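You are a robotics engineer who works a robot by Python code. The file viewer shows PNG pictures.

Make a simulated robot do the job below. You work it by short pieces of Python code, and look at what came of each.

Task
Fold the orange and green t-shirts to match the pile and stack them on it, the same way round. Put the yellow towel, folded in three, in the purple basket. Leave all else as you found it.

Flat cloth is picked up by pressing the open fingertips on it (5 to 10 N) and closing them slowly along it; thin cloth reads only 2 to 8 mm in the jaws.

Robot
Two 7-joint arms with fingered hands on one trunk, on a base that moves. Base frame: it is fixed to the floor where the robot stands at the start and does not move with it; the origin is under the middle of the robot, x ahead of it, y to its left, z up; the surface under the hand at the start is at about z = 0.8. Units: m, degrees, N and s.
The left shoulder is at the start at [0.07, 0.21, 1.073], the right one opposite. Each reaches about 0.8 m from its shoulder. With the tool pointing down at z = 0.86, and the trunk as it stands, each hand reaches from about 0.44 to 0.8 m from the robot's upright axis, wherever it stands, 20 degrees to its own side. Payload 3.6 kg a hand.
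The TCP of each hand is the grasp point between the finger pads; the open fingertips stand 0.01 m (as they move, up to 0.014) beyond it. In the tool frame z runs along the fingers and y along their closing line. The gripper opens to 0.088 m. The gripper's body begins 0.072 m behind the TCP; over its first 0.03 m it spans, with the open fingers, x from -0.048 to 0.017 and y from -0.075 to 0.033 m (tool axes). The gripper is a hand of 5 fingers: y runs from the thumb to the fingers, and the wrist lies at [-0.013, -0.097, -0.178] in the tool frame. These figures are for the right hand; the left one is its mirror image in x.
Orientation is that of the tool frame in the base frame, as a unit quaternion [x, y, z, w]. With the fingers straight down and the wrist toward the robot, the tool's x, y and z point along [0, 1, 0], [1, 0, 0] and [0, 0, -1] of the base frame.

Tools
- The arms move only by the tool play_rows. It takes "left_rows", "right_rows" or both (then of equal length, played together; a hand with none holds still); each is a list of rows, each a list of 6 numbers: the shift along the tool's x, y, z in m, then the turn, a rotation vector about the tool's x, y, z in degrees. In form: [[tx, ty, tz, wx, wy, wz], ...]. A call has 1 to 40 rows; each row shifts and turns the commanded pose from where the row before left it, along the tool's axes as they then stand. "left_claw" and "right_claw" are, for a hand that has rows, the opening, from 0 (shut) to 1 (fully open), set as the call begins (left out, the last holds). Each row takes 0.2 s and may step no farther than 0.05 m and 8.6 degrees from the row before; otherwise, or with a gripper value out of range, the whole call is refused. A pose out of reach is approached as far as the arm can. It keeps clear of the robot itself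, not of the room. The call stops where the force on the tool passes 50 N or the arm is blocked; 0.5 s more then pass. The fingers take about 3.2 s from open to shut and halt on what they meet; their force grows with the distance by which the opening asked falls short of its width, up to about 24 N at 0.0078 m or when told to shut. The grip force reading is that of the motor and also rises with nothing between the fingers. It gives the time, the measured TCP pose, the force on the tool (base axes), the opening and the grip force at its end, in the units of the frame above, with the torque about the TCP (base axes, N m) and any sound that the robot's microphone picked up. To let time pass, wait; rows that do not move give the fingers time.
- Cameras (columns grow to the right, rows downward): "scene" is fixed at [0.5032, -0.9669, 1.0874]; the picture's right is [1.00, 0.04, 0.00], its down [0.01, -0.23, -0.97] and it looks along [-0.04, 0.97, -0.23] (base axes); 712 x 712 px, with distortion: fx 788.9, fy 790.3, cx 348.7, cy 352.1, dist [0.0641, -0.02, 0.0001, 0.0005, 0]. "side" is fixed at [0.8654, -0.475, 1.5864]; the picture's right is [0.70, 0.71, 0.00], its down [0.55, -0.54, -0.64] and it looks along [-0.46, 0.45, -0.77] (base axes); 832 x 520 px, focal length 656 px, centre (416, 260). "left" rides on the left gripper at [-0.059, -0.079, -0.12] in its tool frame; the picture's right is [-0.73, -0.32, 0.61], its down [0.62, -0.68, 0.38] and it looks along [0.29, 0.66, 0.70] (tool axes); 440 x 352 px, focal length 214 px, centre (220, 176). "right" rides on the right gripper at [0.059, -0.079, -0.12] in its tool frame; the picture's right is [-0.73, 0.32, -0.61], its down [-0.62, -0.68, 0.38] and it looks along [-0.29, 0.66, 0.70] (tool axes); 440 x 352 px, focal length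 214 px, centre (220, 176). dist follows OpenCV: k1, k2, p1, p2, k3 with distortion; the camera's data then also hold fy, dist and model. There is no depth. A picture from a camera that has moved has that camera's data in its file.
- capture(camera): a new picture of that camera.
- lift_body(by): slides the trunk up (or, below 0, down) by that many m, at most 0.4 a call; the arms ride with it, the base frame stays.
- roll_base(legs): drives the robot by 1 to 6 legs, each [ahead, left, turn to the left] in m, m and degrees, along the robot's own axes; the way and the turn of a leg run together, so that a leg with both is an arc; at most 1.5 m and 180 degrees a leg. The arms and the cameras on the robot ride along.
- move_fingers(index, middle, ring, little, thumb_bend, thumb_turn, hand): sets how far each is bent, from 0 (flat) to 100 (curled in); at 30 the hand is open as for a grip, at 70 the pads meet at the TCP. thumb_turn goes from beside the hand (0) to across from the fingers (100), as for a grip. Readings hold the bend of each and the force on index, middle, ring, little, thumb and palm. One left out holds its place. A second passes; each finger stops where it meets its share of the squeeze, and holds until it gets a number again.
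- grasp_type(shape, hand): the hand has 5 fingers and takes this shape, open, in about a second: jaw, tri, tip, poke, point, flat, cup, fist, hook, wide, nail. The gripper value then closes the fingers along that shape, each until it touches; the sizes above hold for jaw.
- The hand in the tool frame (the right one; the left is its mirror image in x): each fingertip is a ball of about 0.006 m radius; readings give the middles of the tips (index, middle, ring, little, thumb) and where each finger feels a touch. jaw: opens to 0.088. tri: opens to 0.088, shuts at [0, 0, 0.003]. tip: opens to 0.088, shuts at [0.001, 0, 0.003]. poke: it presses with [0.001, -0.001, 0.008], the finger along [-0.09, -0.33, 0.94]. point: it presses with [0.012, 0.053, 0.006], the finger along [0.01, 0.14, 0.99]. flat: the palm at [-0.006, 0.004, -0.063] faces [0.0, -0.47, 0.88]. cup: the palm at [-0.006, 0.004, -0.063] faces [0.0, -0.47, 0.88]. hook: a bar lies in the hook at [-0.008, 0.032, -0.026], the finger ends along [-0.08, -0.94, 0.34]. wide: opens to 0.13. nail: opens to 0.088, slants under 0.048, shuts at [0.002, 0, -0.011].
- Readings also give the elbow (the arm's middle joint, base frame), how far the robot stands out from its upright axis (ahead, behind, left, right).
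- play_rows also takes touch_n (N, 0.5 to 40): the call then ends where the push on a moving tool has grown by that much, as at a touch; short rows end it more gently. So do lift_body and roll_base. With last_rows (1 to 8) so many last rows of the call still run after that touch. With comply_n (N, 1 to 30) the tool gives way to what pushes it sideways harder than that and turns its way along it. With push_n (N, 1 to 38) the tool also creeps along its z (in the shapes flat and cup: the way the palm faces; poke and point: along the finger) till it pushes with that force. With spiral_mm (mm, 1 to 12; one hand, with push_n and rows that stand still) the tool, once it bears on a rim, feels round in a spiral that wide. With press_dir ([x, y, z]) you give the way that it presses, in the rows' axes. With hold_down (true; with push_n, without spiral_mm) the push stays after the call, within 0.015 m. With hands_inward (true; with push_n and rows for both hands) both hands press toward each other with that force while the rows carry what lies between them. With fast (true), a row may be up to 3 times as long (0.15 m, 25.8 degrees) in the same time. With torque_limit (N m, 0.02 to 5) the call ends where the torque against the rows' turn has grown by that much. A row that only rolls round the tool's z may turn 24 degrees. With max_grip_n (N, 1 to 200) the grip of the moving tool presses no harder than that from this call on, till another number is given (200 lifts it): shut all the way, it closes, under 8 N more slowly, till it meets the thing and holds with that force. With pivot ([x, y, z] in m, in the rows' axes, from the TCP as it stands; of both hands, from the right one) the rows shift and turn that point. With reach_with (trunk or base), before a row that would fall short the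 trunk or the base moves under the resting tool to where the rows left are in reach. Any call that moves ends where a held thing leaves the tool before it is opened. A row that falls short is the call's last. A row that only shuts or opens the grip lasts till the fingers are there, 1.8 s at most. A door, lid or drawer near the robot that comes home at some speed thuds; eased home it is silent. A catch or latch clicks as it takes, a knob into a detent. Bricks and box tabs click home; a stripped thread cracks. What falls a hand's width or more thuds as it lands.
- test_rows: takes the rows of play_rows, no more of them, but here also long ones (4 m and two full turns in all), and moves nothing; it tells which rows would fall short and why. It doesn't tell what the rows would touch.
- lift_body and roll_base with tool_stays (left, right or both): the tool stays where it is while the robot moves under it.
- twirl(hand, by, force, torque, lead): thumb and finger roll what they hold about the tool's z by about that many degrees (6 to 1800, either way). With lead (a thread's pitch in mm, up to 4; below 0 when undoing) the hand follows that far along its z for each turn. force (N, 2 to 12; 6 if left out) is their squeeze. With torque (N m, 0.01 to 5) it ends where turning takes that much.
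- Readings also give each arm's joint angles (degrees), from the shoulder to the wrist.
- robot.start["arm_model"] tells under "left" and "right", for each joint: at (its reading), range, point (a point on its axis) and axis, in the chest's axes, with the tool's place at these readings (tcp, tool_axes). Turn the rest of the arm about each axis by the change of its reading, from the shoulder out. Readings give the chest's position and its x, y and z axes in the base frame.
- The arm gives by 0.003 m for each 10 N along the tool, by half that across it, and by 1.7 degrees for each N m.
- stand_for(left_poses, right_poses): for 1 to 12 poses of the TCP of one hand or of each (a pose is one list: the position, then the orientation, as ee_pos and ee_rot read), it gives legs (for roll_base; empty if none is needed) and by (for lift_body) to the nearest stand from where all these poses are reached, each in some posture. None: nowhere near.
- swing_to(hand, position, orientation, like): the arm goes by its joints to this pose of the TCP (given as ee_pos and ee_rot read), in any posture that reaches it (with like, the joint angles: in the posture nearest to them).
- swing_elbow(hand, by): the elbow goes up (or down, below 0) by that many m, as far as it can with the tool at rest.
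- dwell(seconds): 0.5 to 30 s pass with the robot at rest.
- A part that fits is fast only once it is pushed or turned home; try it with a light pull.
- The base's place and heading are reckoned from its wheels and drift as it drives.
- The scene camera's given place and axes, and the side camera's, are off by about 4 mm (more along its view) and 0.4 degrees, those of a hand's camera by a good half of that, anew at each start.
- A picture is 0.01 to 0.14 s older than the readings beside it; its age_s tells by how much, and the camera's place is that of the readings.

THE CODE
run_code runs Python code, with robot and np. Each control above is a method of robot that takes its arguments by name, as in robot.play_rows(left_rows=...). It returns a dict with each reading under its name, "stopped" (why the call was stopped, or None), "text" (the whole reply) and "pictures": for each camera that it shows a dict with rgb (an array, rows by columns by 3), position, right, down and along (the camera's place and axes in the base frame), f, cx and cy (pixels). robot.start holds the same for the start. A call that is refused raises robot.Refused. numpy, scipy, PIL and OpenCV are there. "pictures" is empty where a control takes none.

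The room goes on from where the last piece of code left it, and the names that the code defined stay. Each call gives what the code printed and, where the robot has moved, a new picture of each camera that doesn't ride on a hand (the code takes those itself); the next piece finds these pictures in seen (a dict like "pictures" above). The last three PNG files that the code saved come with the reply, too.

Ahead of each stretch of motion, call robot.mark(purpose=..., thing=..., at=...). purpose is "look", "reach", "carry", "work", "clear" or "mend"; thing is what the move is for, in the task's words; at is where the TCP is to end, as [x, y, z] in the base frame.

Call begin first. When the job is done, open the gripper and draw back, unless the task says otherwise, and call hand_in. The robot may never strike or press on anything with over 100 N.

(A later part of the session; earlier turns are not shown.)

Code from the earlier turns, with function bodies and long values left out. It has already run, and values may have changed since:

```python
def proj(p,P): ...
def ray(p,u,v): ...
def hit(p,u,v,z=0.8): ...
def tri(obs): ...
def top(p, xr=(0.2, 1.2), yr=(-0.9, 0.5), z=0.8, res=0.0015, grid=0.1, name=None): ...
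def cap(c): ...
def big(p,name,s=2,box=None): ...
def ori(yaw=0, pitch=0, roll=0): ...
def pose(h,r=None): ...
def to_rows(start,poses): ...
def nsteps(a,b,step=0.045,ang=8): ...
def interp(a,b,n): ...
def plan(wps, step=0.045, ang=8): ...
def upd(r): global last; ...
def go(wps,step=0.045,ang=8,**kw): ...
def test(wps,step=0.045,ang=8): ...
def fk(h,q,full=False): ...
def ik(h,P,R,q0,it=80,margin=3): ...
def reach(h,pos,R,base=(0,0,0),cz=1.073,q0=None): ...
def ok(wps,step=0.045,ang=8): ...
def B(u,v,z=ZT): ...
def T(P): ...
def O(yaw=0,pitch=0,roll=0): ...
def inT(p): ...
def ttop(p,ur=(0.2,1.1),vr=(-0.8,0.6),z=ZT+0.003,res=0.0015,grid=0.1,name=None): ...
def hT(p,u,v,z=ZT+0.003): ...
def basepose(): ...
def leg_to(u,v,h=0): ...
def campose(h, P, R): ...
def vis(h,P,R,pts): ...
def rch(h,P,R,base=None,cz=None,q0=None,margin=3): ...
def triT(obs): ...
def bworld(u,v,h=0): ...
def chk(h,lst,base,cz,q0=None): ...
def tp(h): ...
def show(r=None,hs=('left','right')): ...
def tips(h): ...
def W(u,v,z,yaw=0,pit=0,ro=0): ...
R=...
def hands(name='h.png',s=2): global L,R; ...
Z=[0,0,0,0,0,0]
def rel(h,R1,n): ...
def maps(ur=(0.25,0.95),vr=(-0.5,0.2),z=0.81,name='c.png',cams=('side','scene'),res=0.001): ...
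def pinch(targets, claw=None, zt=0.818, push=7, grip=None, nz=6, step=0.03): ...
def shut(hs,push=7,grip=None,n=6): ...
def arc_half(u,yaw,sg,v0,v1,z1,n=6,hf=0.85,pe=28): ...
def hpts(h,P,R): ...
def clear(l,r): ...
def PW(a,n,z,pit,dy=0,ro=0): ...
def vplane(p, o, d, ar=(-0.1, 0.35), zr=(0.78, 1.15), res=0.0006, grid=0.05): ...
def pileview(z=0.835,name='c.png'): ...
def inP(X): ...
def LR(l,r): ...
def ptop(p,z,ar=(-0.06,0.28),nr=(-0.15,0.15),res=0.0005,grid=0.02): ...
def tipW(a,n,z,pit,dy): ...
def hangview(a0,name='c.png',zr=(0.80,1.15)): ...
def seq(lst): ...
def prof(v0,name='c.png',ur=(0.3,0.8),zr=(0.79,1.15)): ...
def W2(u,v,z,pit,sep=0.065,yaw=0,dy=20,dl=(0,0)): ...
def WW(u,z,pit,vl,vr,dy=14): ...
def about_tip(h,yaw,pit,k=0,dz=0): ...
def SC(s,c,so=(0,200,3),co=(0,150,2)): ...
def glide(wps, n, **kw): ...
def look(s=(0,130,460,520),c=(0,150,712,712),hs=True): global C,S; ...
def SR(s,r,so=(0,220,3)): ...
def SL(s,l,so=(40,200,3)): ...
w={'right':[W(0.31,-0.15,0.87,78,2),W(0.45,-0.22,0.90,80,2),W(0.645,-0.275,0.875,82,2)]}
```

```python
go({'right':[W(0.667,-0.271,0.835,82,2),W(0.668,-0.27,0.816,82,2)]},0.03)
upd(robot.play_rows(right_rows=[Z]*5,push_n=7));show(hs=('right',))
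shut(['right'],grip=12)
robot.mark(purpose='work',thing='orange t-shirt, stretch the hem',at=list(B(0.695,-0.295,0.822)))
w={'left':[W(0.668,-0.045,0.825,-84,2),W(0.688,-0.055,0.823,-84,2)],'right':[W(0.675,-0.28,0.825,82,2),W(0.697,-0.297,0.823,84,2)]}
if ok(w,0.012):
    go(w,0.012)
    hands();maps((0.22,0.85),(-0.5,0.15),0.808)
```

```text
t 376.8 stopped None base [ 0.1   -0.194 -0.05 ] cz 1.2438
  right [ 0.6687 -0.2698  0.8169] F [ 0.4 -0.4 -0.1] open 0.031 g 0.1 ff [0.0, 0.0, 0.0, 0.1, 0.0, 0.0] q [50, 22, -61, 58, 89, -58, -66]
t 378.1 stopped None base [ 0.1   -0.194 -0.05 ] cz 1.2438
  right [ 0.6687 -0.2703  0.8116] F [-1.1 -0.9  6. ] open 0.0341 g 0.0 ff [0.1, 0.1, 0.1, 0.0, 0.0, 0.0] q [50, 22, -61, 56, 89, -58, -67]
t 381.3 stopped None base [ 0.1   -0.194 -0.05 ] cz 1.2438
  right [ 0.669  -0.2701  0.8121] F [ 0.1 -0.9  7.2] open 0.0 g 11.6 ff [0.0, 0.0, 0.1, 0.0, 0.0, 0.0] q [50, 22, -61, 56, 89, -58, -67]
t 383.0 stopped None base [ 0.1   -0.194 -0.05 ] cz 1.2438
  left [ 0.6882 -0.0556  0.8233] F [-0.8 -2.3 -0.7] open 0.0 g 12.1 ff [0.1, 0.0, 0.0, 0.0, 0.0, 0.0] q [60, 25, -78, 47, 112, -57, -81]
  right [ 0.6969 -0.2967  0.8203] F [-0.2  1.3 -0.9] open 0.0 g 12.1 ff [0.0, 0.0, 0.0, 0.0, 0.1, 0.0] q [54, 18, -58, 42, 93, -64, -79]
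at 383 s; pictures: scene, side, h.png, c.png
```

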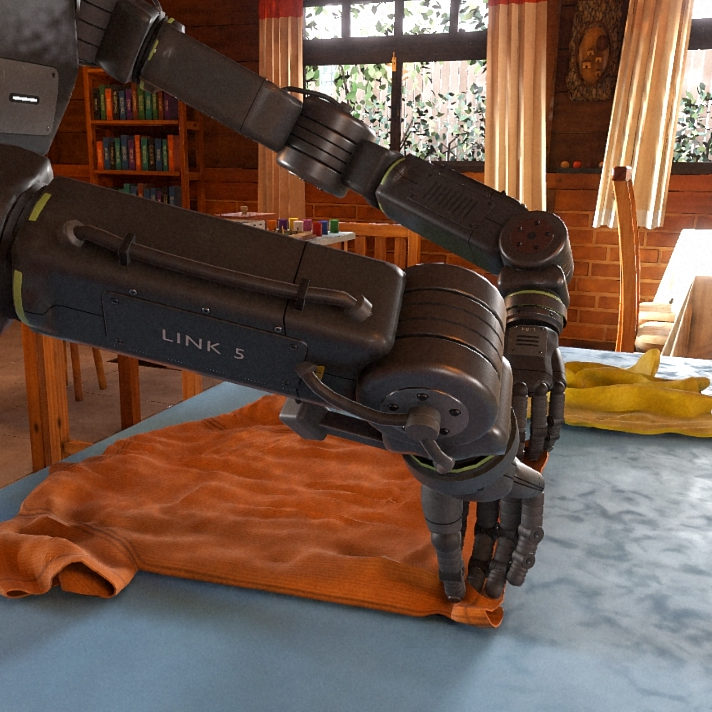

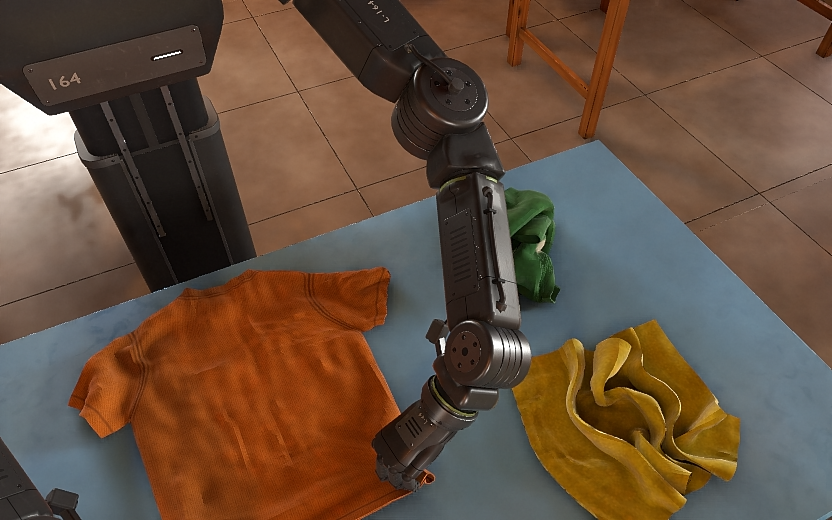

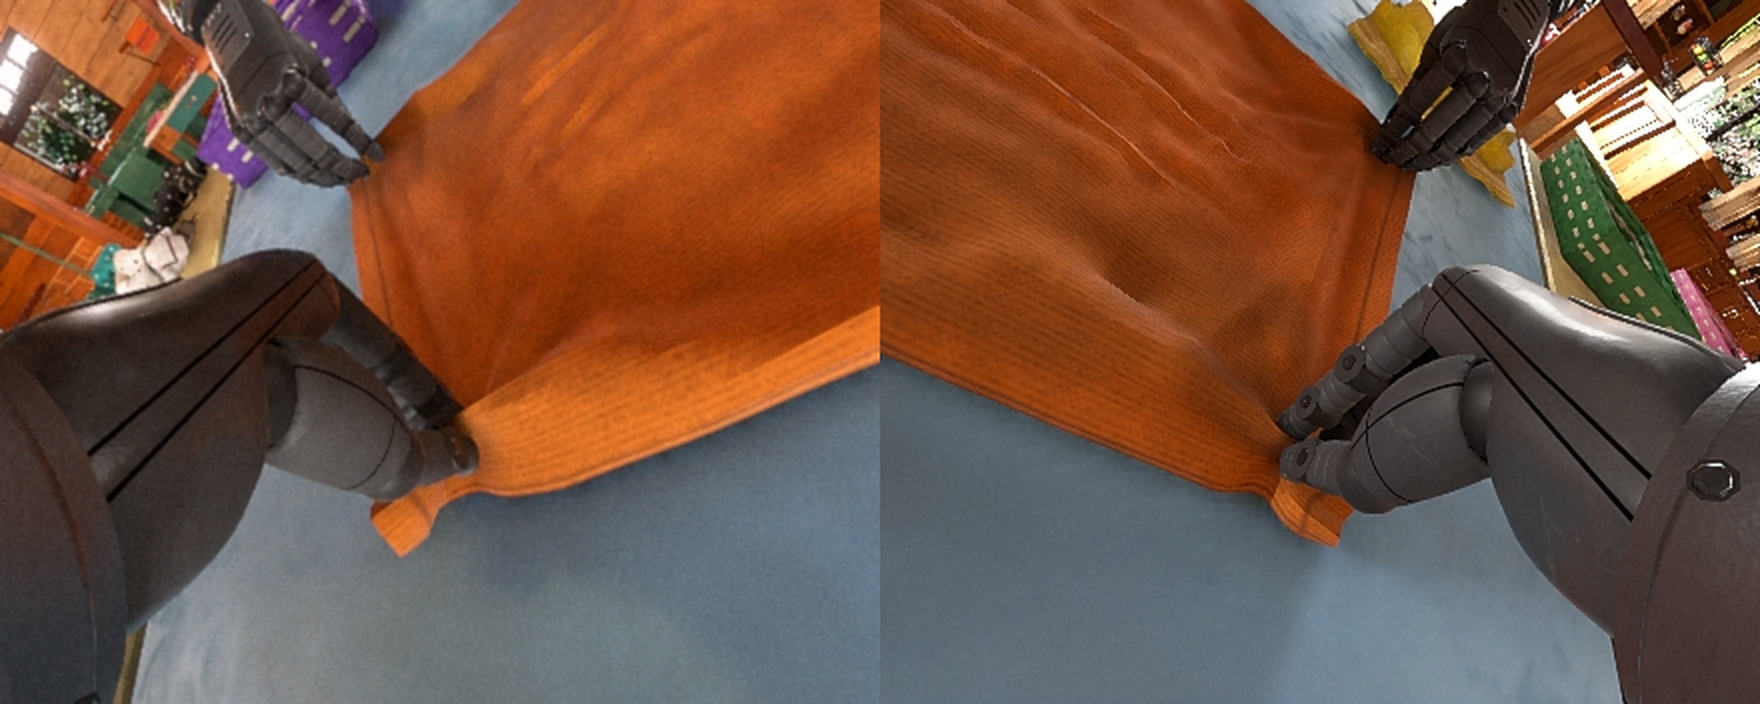

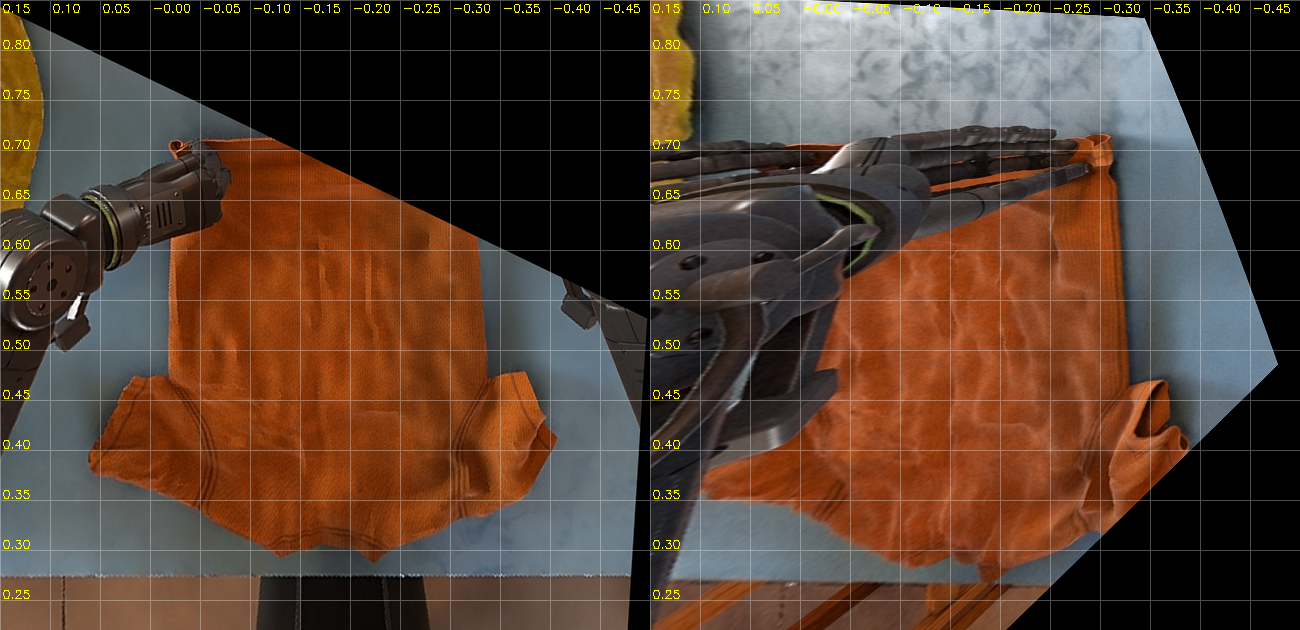

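```python
def hemarc(sg,u,v0,v1,yaw,pe,z1=0.829):
    d=v1-v0
    return [W(u,v0+0.18*d,0.846,yaw,-4),W(u,v0+0.5*d,0.858,yaw,pe*0.5),W(u,v0+0.85*d,0.85,yaw,pe*0.85),W(u,v1,z1,yaw,pe)]
for u,yaw,pe in [(0.686,-84,-25),(0.686,-84,-35),(0.682,-75,-25),(0.682,-75,-35),(0.68,-90,-35)]:
    a=hemarc(1,u,-0.0556,-0.135,yaw,pe)
    print(u,yaw,pe,clear(a[-1],pose('right')),ok({'left':a},0.015))
for u,yaw,pe in [(0.692,84,-25),(0.688,84,-35),(0.688,75,-25)]:
    a=hemarc(1,u,-0.297,-0.22,yaw,pe)
    print(u,yaw,pe,ok({'right':a},0.015))
```

```text
0.686 -84 -25 0.069 True
0.686 -84 -35 0.064 True
0.682 -75 -25 0.068 True
0.682 -75 -35 0.063 True
0.68 -90 -35 0.065 True
0.692 84 -25 True
right hand would fall short: row 9 (row 9: the arm is stretched; short by 0.006 m and 1.0 degrees; the last pose is in reach with the trunk moved by -0.05 m; with reach_with the robot looks for a place from which the rows are in reach)
0.688 84 -35 False
0.688 75 -25 True
at 383 s; pictures: scene, side
```

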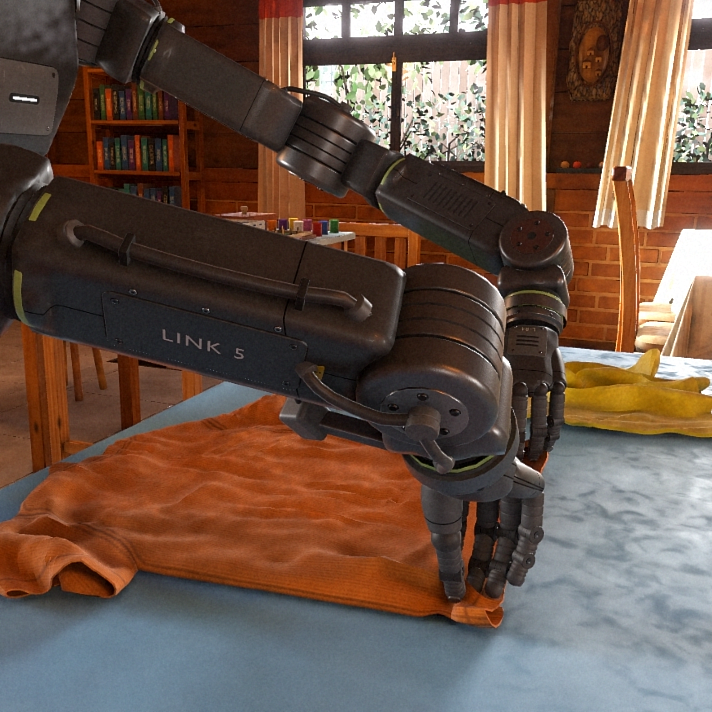

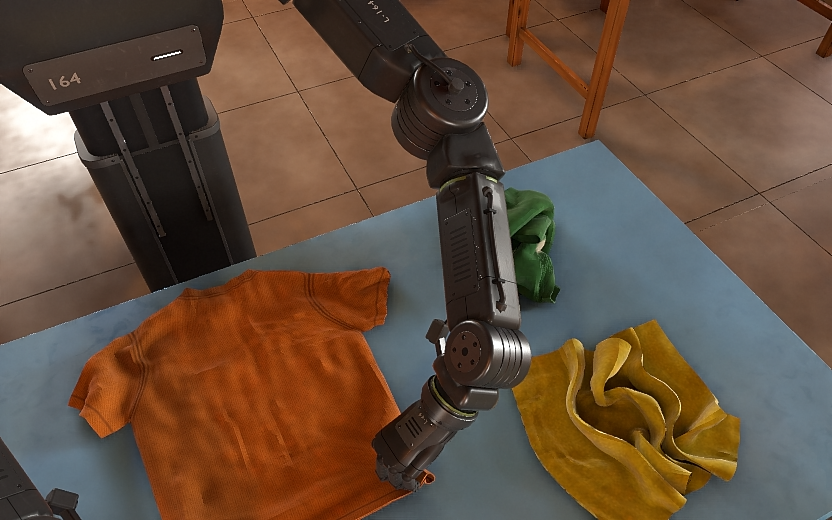

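```python
robot.mark(purpose='work',thing='orange t-shirt, fold the left side in at the hem',at=list(B(0.684,-0.135,0.829)))
go({'left':hemarc(1,0.684,-0.0556,-0.135,-84,-35)},0.015)
hands();maps((0.40,0.80),(-0.4,0.1),0.81,res=0.0007)
```

```text
t 386.0 stopped None base [ 0.1   -0.194 -0.05 ] cz 1.2436
  left [ 0.684  -0.135   0.8291] F [-1.1  1.2 -0.3] open 0.0 g 12.1 ff [0.0, 0.0, 0.0, 0.1, 0.0, 0.1] q [71, -3, -100, 30, 90, -68, -50]
at 386 s; pictures: scene, side, h.png, c.png
```

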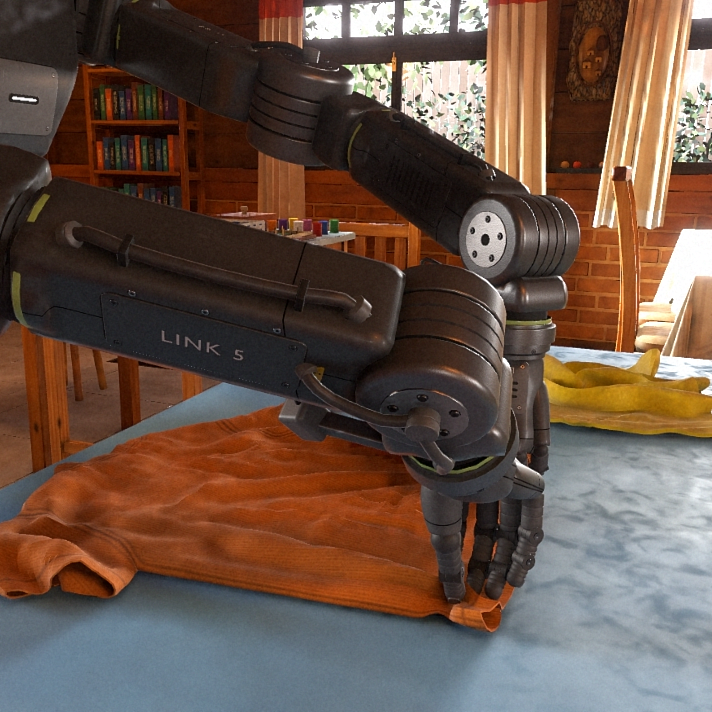

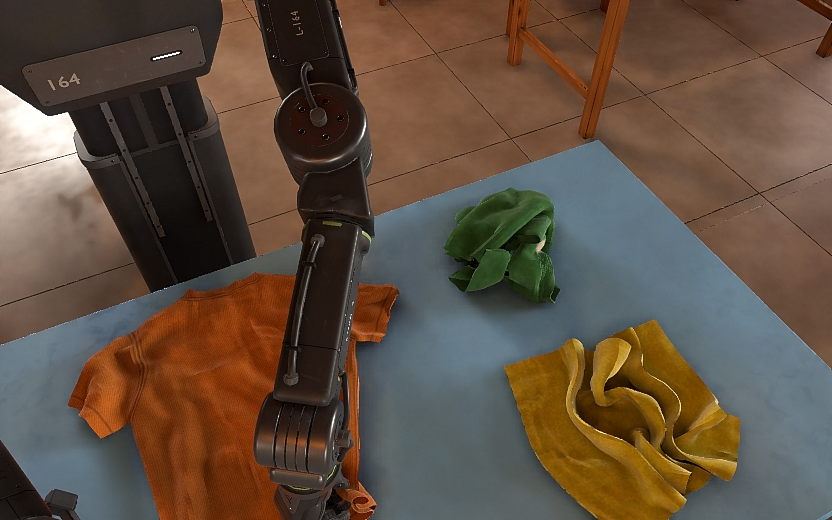

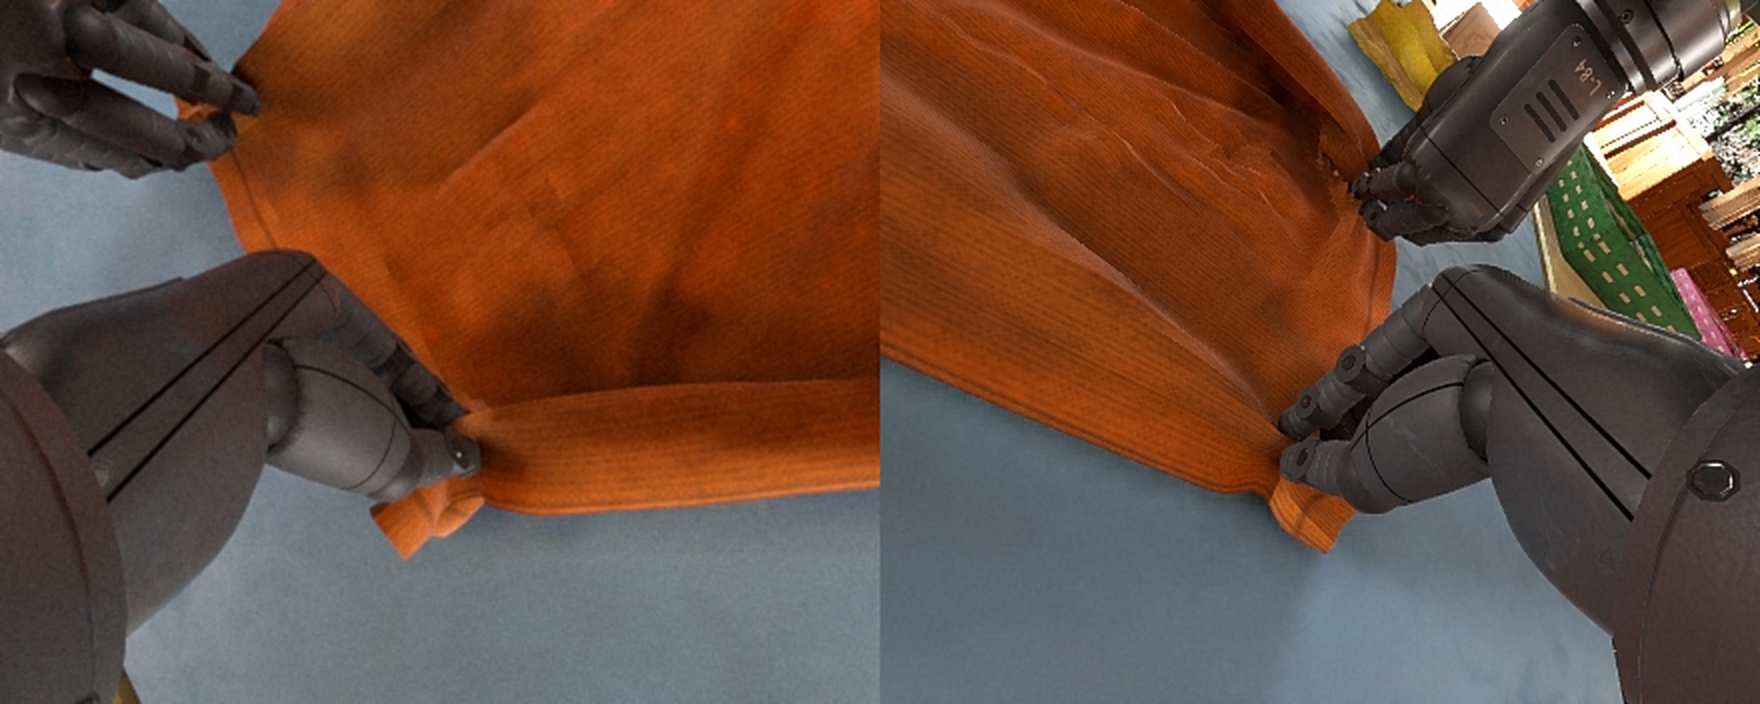

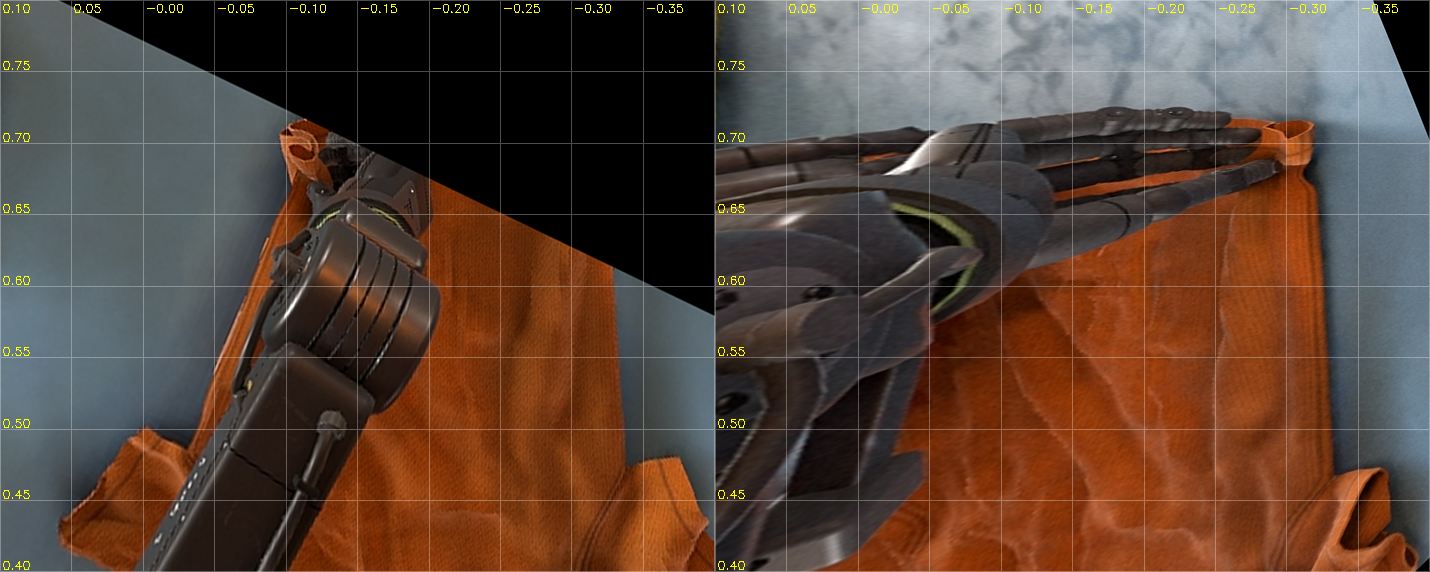

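```python
robot.mark(purpose='clear',thing='orange t-shirt, left hem corner',at=list(B(0.66,-0.12,0.89)))
glide({'left':W(0.684,-0.14,0.838,-84,-33)},6,left_claw=0.38)
go({'left':[W(0.675,-0.145,0.885,-82,-22)]},0.03)
robot.mark(purpose='reach',thing='orange t-shirt, left sleeve',at=list(B(0.43,0.02,0.816)))
go({'left':[W(0.56,-0.05,0.90,-78,-6),W(0.45,0.02,0.885,-75,2)]},0.04)
hands();maps((0.25,0.80),(-0.45,0.15),0.81,res=0.0008)
```

```text
t 387.8 stopped None base [ 0.1   -0.194 -0.05 ] cz 1.2436
  left [ 0.6833 -0.1396  0.8379] F [-1.   0.8 -0.4] open 0.0326 g 0.1 ff [0.0, 0.0, 0.0, 0.0, 0.1, 0.1] q [72, 0, -100, 35, 90, -67, -47]
t 389.5 stopped None base [ 0.1   -0.194 -0.05 ] cz 1.2439
  left [ 0.6754 -0.1447  0.8857] F [-0.4  1.1 -0.2] open 0.0326 g 0.0 ff [0.0, 0.0, 0.0, 0.1, 0.0, 0.0] q [76, 13, -96, 58, 93, -63, -39]
t 392.4 stopped None base [ 0.1   -0.194 -0.05 ] cz 1.243
  left [0.4496 0.0195 0.8837] F [ 0.9 -0.5 -0.5] open 0.0326 g 0.1 ff [0.0, 0.0, 0.0, 0.1, 0.1, 0.0] q [60, 77, -96, 124, 90, -31, -41]
at 392 s; pictures: scene, side, h.png, c.png
```

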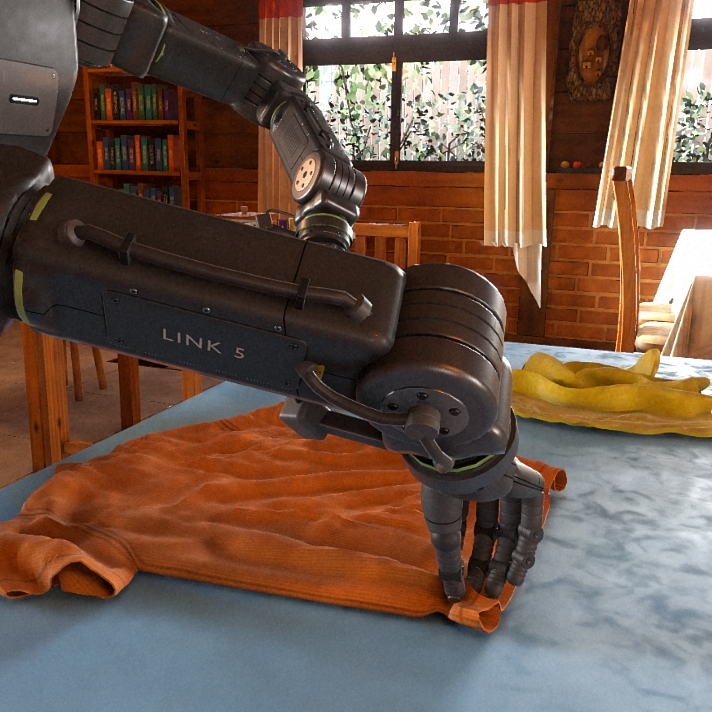

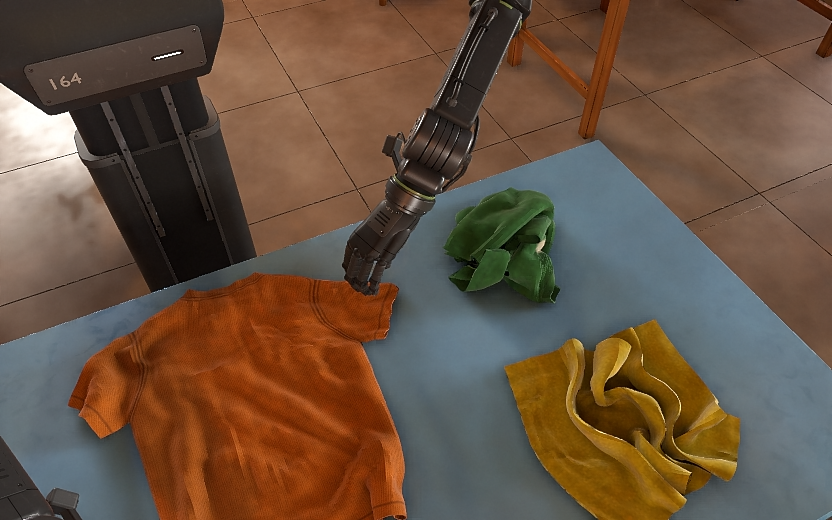

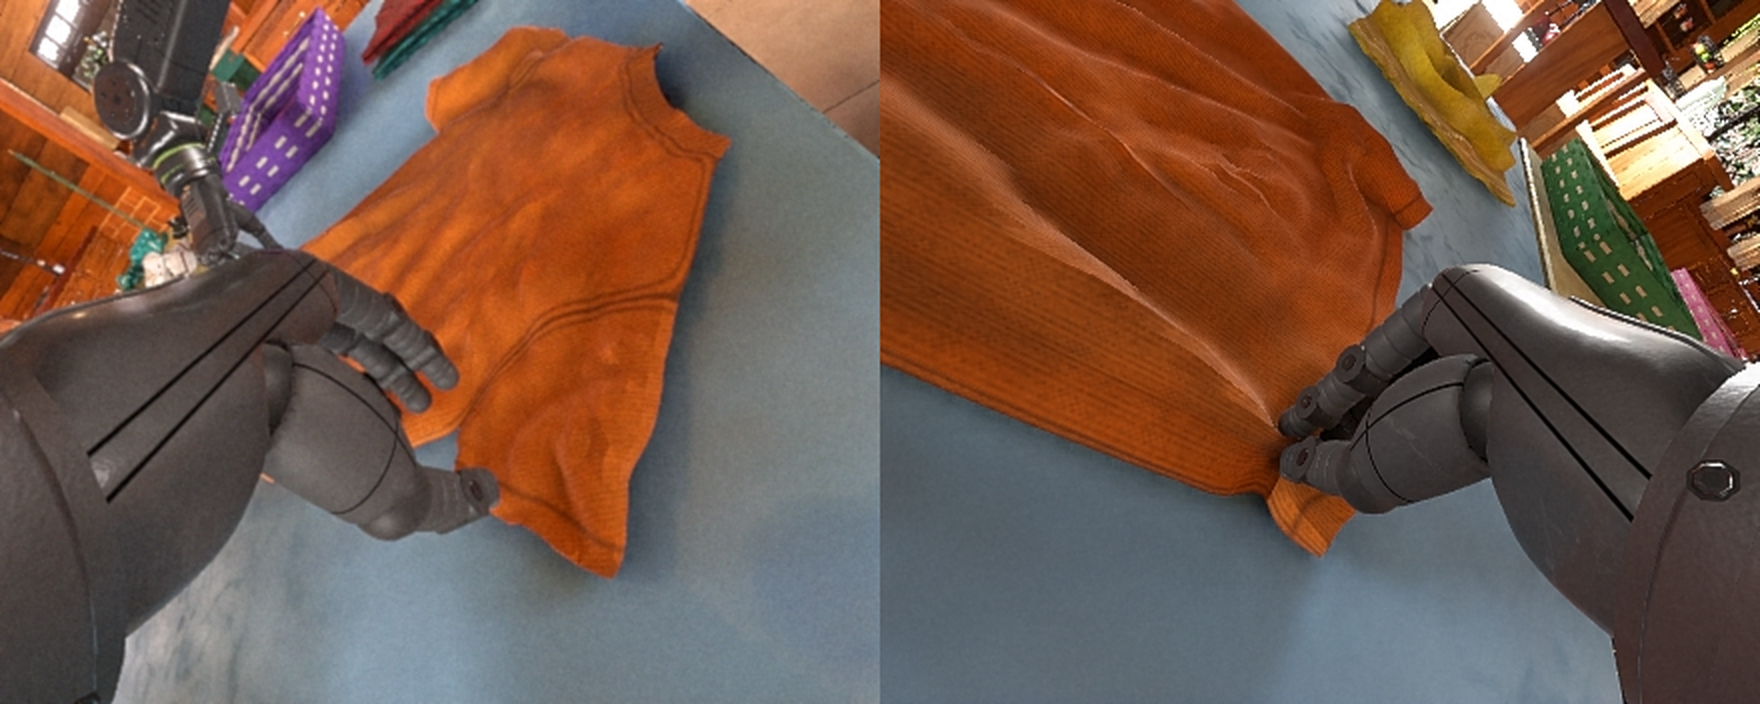

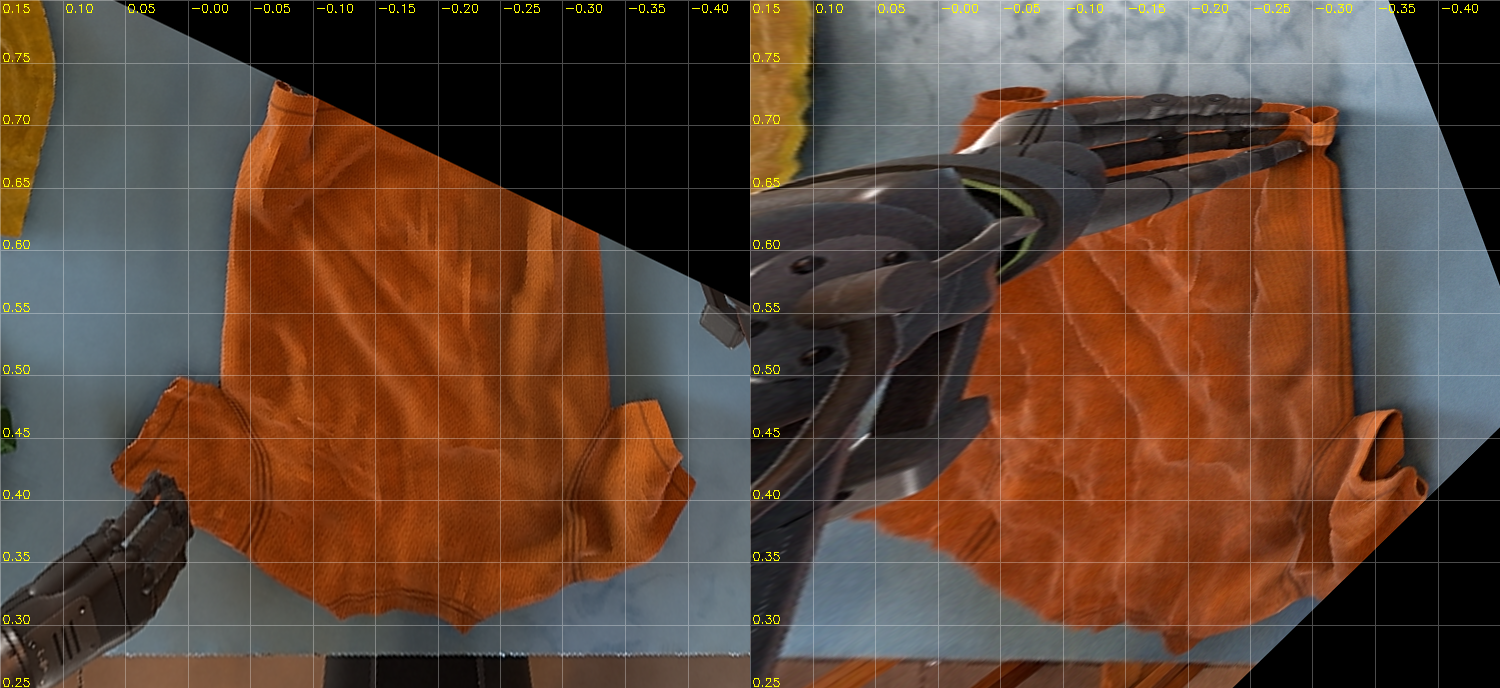

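```python
S=cap('side');C=cap('scene')
big(S,'a.png',6,(310,400,450,520))
big(R,'b.png',6,(200,30,310,150))
print(triT([(S,405,517),(R,(1432-880)/2,208/2)]))
```

```text
(array([ 0.7421, -0.075 ,  0.8226]), array([0.0042, 0.0042]))
at 392 s; pictures: a.png, b.png
```

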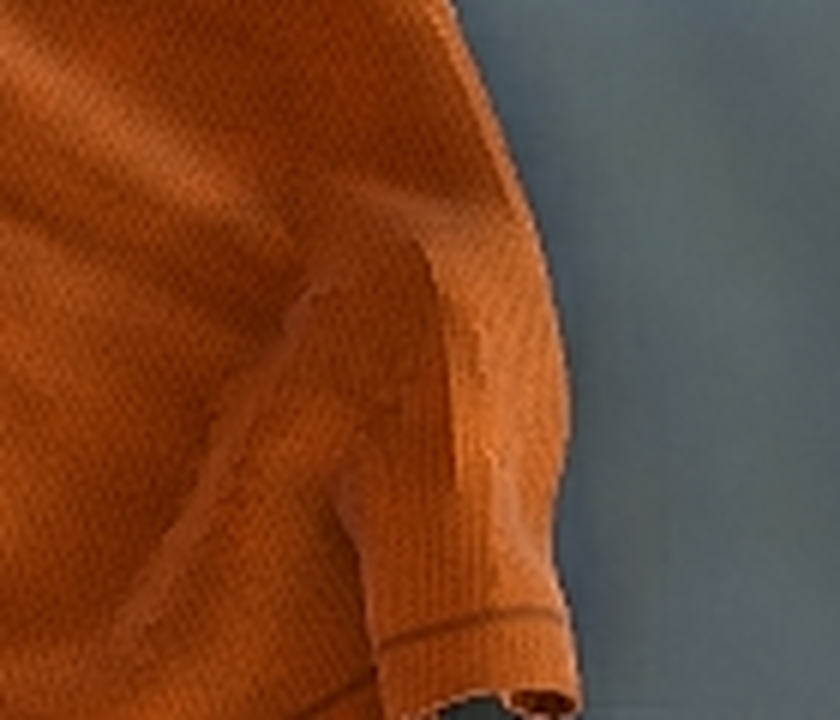

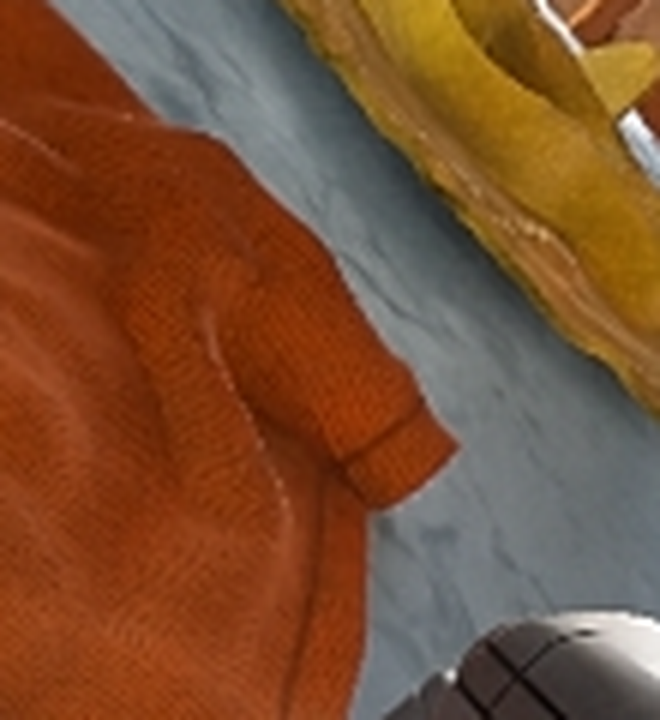

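```python
R1=[(0.69,-0.16,0.819,82,2),(0.69,-0.065,0.815,82,2),(0.69,-0.09,0.86,82,15),(0.69,-0.135,0.83,82,32)]
L1=[(0.432,0.025,0.815,-80,2),(0.42,-0.07,0.90,-80,-14),(0.415,-0.175,0.832,-80,-28)]
L2=[(0.69,-0.30,0.815,-82,2),(0.69,-0.27,0.86,-82,15),(0.69,-0.22,0.83,-82,32)]
R2=[(0.41,-0.375,0.815,80,2),(0.41,-0.28,0.90,80,-14),(0.41,-0.18,0.84,80,-28)]
for bu in (0.10,0.125):
  for cz in (1.24,1.20,1.16):
    b=(bu,-0.185,0)
    print(bu,cz,chk('right',R1,b,cz)[0],chk('left',L1,b,cz),chk('left',L2,b,cz)[0],chk('right',R2,b,cz)[0],chk('right',R1[1:2],b,cz)[1])
print([clear(W(*a),W(*b)) for a,b in zip(L1,R1[1:])])
```

```text
0.1 1.24 #... ('###', array([  72.,   19., -111.,  112.,   59.,  -64.,   21.])) ... ### [ 58. -11. -68.  24.  89. -50. -66.]
0.1 1.2 #.## ('###', array([  80.,   19., -113.,  116.,   65.,  -64.,   25.])) ### ### [ 65. -17. -61.  11.  88. -54. -72.]
0.1 1.16 #### ('###', array([  88.,   18., -113.,  120.,   72.,  -63.,   26.])) ### ### [ 66.  -7. -70.  33.  90. -56. -56.]
0.125 1.24 #### ('###', array([  71.,   19., -113.,  116.,   56.,  -65.,   27.])) ### ### [ 58. -11. -66.  24.  87. -50. -65.]
0.125 1.2 #### ('###', array([  80.,   18., -115.,  121.,   62.,  -64.,   30.])) ### #.# [ 60.  -4. -72.  41.  86. -52. -52.]
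0.125 1.16 #### ('#.#', array([  89.,   17., -115.,  125.,   69.,  -63.,   32.])) ### #.# [ 64.  -0. -75.  49.  87. -53. -45.]
[0.182, 0.142, 0.125]
at 392 s; pictures: none, as the robot has not moved
```

```python
b=basepose()
for yaw in (74,68,62):
    R1=[(0.68,-0.16,0.819,yaw,2),(0.68,-0.065,0.815,yaw,2),(0.68,-0.09,0.86,yaw,15),(0.68,-0.135,0.83,yaw,32)]
    L2=[(0.68,-0.30,0.815,-yaw,2),(0.68,-0.27,0.86,-yaw,15),(0.68,-0.22,0.83,-yaw,32)]
    print(yaw,chk('right',R1,b,1.243),chk('right',R1[1:2],b,1.243),chk('left',L2,b,1.243),[clear(W(*a),W(*c)) for a,c in zip(L1,R1[1:])])
```

```text
74 ('####', array([ 39.,   4., -38.,  44., 100., -49., -89.])) ('#', array([ 60., -18., -61.,  11.,  85., -45., -66.])) ('###', array([ 38.,   7., -37.,  47., 100., -51., -89.])) [0.162, 0.117, 0.097]
68 ('####', array([ 36.,   6., -40.,  53.,  96., -41., -82.])) ('#', array([ 57., -11., -69.,  28.,  79., -42., -46.])) ('###', array([ 34.,  10., -38.,  55.,  97., -44., -82.])) [0.152, 0.104, 0.085]
62 ('####', array([ 34.,   9., -44.,  59.,  94., -32., -73.])) ('#', array([ 56.,  -8., -72.,  35.,  72., -39., -31.])) ('###', array([ 32.,  12., -41.,  62.,  94., -35., -74.])) [0.142, 0.093, 0.075]
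at 392 s; pictures: none, as the robot has not moved
```

```python
robot.mark(purpose='reach',thing='orange t-shirt, left hem corner and left sleeve',at=list(B(0.68,-0.066,0.816)))
glide({'right':W(0.696,-0.298,0.826,84,2)},6,right_claw=0.38)
w={'right':[W(0.69,-0.29,0.85,80,2),W(0.682,-0.20,0.84,70,2),W(0.68,-0.155,0.82,68,2)],
   'left':[W(0.444,0.021,0.875,-77,2),W(0.436,0.024,0.855,-80,2),W(0.433,0.025,0.84,-80,2)]}
w2={'right':[W(0.68,-0.066,0.818,68,2)],'left':[W(0.432,0.025,0.817,-80,2)]}
if ok({h:w[h]+w2[h] for h in w},0.03):
    go(w,0.03);go(w2,0.018)
    print(tips('left'),tips('right'))
    hands();maps((0.25,0.80),(-0.45,0.15),0.81,res=0.0008,cams=('side',))
```

```text
t 394.0 stopped None base [ 0.1   -0.194 -0.05 ] cz 1.243
  right [ 0.6959 -0.2981  0.8259] F [ 0.2 -0.3  0.1] open 0.0321 g 0.0 ff [0.0, 0.0, 0.0, 0.0, 0.0, 0.0] q [54, 19, -58, 44, 92, -64, -77]
t 395.9 stopped None base [ 0.1   -0.194 -0.05 ] cz 1.2448
  right [ 0.679  -0.1552  0.8209] F [ 1.4 -0.6  0.1] open 0.0321 g 0.1 ff [0.1, 0.0, 0.1, 0.1, 0.0, 0.0] q [52, 10, -66, 55, 74, -47, -39]
  left [0.4323 0.0251 0.8394] F [-1.  -0.8 -0.2] open 0.0326 g 0.0 ff [0.0, 0.0, 0.0, 0.0, 0.1, 0.0] q [55, 74, -98, 118, 95, -28, -54]
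t 397.7 stopped None base [ 0.1   -0.194 -0.05 ] cz 1.2436
  right [ 0.6807 -0.0658  0.8176] F [ 0.  -0.1  0. ] open 0.0321 g 0.1 ff [0.1, 0.1, 0.1, 0.0, 0.0, 0.0] q [58, -7, -75, 34, 82, -40, -41]
  left [0.4317 0.0239 0.8171] F [ 0.1 -0.6 -0.1] open 0.0326 g 0.0 ff [0.0, 0.0, 0.0, 0.1, 0.0, 0.1] q [55, 72, -101, 115, 96, -25, -57]
[[4.309e-01 2.000e-04 8.136e-01]
 [4.456e-01 3.100e-03 8.141e-01]
 [4.580e-01 3.800e-03 8.179e-01]
 [4.705e-01 6.700e-03 8.274e-01]
 [4.273e-01 4.710e-02 8.148e-01]] [[ 0.6839 -0.0435  0.8156]
 [ 0.6978 -0.0479  0.814 ]
 [ 0.7103 -0.0528  0.8177]
 [ 0.7231 -0.0575  0.8276]
 [ 0.6722 -0.0864  0.8136]]
at 398 s; pictures: scene, side, h.png, c.png
```

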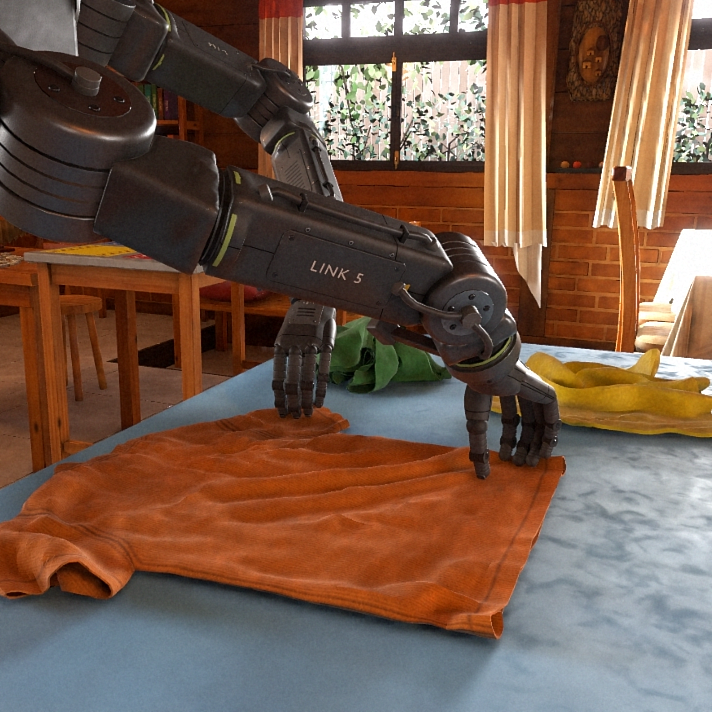

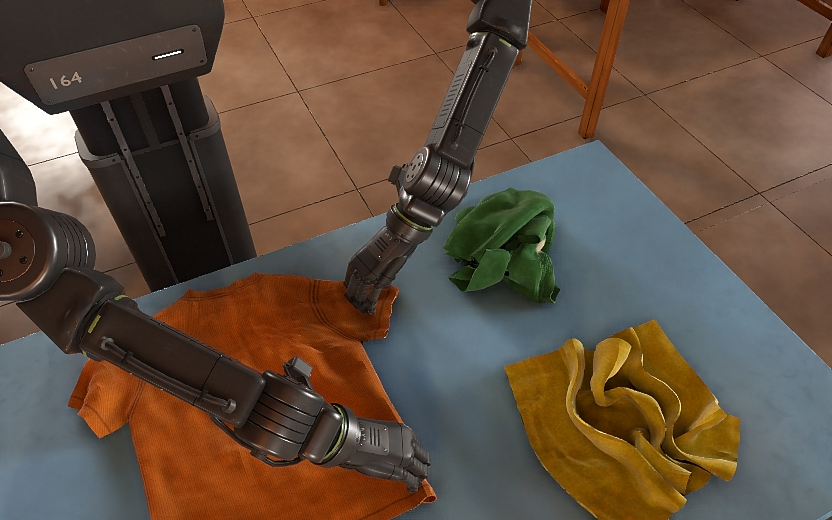

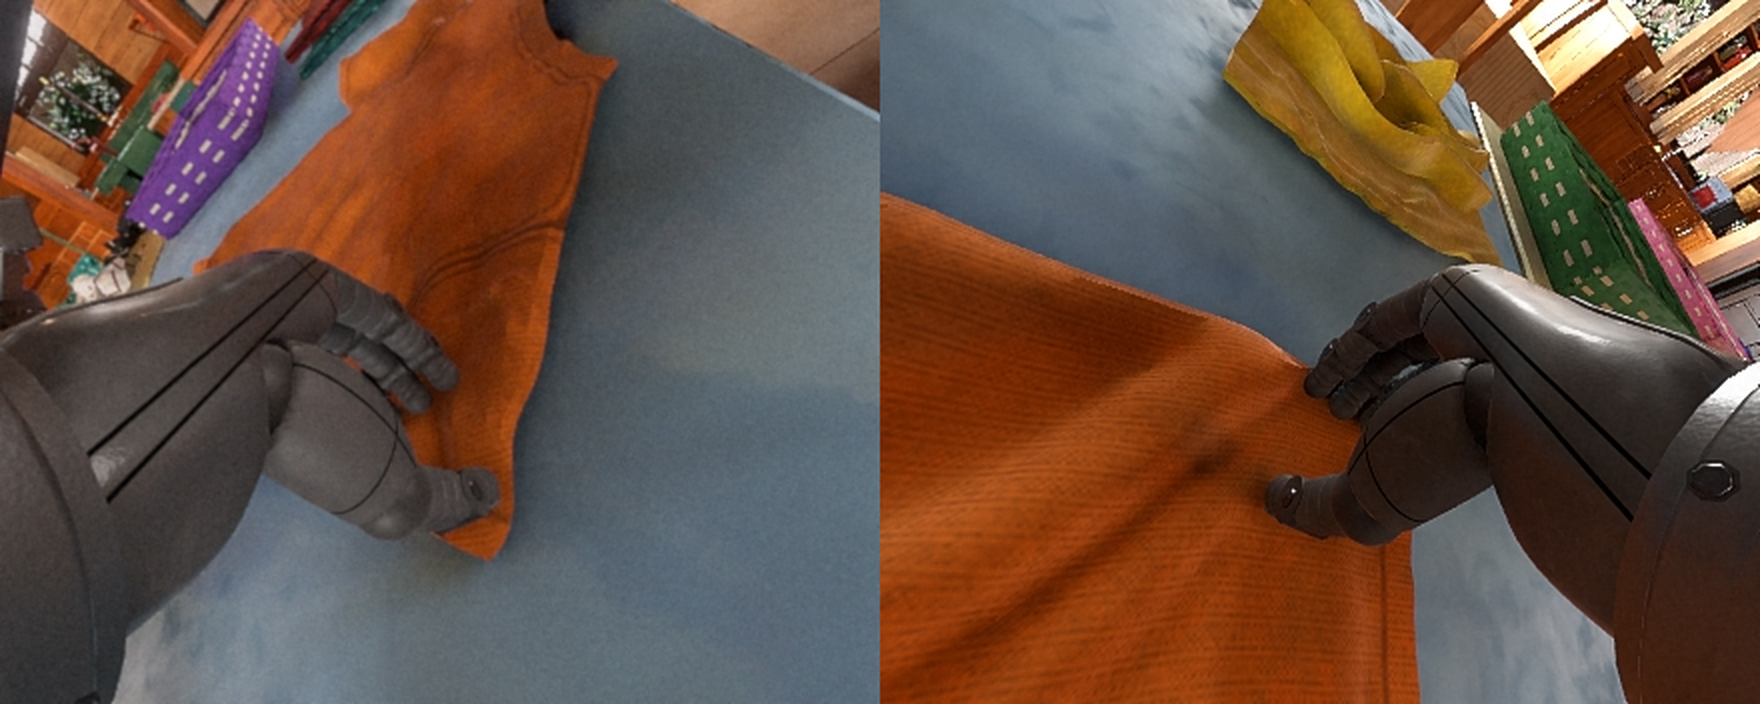

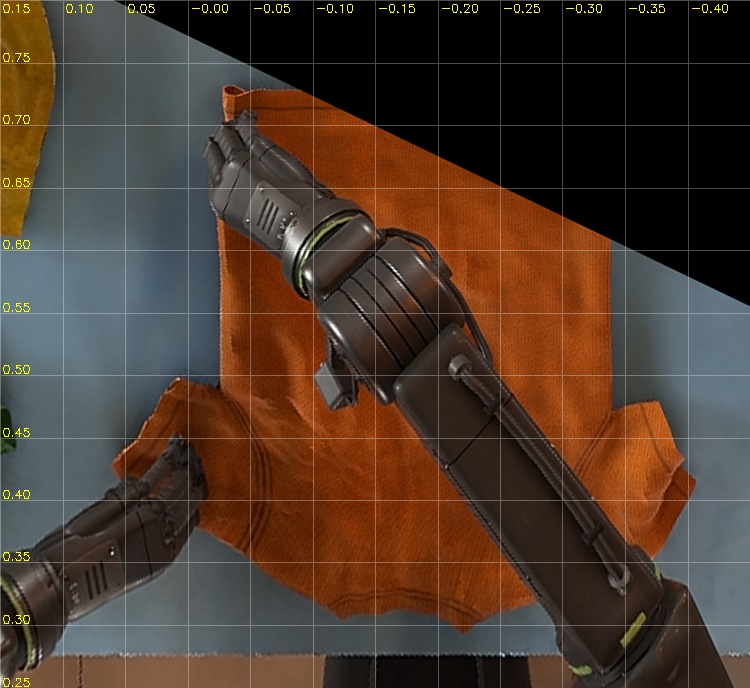

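```python
go({'right':[W(0.68,-0.061,0.816,68,2)],'left':[W(0.433,0.026,0.816,-80,2)]},0.018)
upd(robot.play_rows(left_rows=[Z]*5,right_rows=[Z]*5,push_n=7));show()
shut(['left','right'],grip=12)
def arc2(u0,u1,yaw,v0,v1,z1,pe,hf=0.8,n=6,hmin=0.04):
    c=(v0+v1)/2;r=(v1-v0)/2;out=[]
    for k in range(1,n+1):
        th=np.pi*k/n
        out.append(W(u0+(u1-u0)*k/n,c-r*np.cos(th),0.813+max(abs(r)*hf,hmin)*np.sin(th)+(z1-0.813)*k/n,yaw,2+(pe-2)*k/n))
    return out
robot.mark(purpose='work',thing='orange t-shirt, fold the left side in',at=list(B(0.418,-0.168,0.835)))
w={'left':arc2(0.433,0.418,-80,0.026,-0.168,0.835,-26),'right':arc2(0.68,0.676,68,-0.061,-0.135,0.83,32)}
if ok(w,0.02):
    go(w,0.02)
    hands();maps((0.25,0.80),(-0.45,0.15),0.81,res=0.0008)
```

```text
t 399.1 stopped None base [ 0.1   -0.194 -0.05 ] cz 1.2436
  right [ 0.6793 -0.061   0.8161] F [ 0.7 -0.6  0.7] open 0.0321 g 0.1 ff [0.0, 0.0, 0.1, 0.0, 0.1, 0.0] q [58, -8, -76, 33, 82, -40, -40]
  left [0.4333 0.0267 0.8162] F [-0.6 -0.2 -0.9] open 0.0326 g 0.1 ff [0.0, 0.1, 0.0, 0.1, 0.0, 0.1] q [55, 72, -101, 114, 97, -26, -58]
t 400.8 stopped None base [ 0.1   -0.194 -0.05 ] cz 1.2437
  left [0.4336 0.0262 0.8116] F [-1.5 -0.2  9.7] open 0.0328 g 0.1 ff [0.0, 0.0, 0.0, 0.0, 0.0, 0.1] q [54, 71, -101, 113, 97, -26, -59]
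  right [ 0.6793 -0.0612  0.8126] F [-0.5 -0.6  5.2] open 0.0319 g 0.0 ff [0.1, 0.0, 0.1, 0.0, 0.0, 0.0] q [58, -10, -74, 30, 83, -40, -44]
t 403.9 stopped None base [ 0.1   -0.194 -0.05 ] cz 1.2437
  left [0.433  0.0262 0.8116] F [-1.   0.9  7. ] open 0.0 g 11.8 ff [0.1, 0.0, 0.1, 0.1, 0.0, 0.0] q [54, 71, -101, 113, 98, -26, -59]
  right [ 0.6795 -0.0613  0.813 ] F [ 0.  -1.3  7.3] open 0.0 g 11.9 ff [0.1, 0.0, 0.0, 0.1, 0.1, 0.0] q [58, -9, -74, 30, 83, -40, -43]
t 408.6 stopped None base [ 0.1   -0.194 -0.05 ] cz 1.244
  left [ 0.4187 -0.1676  0.8328] F [-0.7  0.5 -0.4] open 0.0 g 12.0 ff [0.1, 0.0, 0.0, 0.0, 0.0, 0.1] q [61, 26, -101, 114, 53, -70, 14]
  right [ 0.6762 -0.1351  0.8269] F [ 1.6 -1.9  0.2] open 0.0 g 12.1 ff [0.0, 0.1, 0.0, 0.1, 0.1, 0.0] q [39, 12, -53, 55, 109, -34, -82]
at 409 s; pictures: scene, side, h.png, c.png
```

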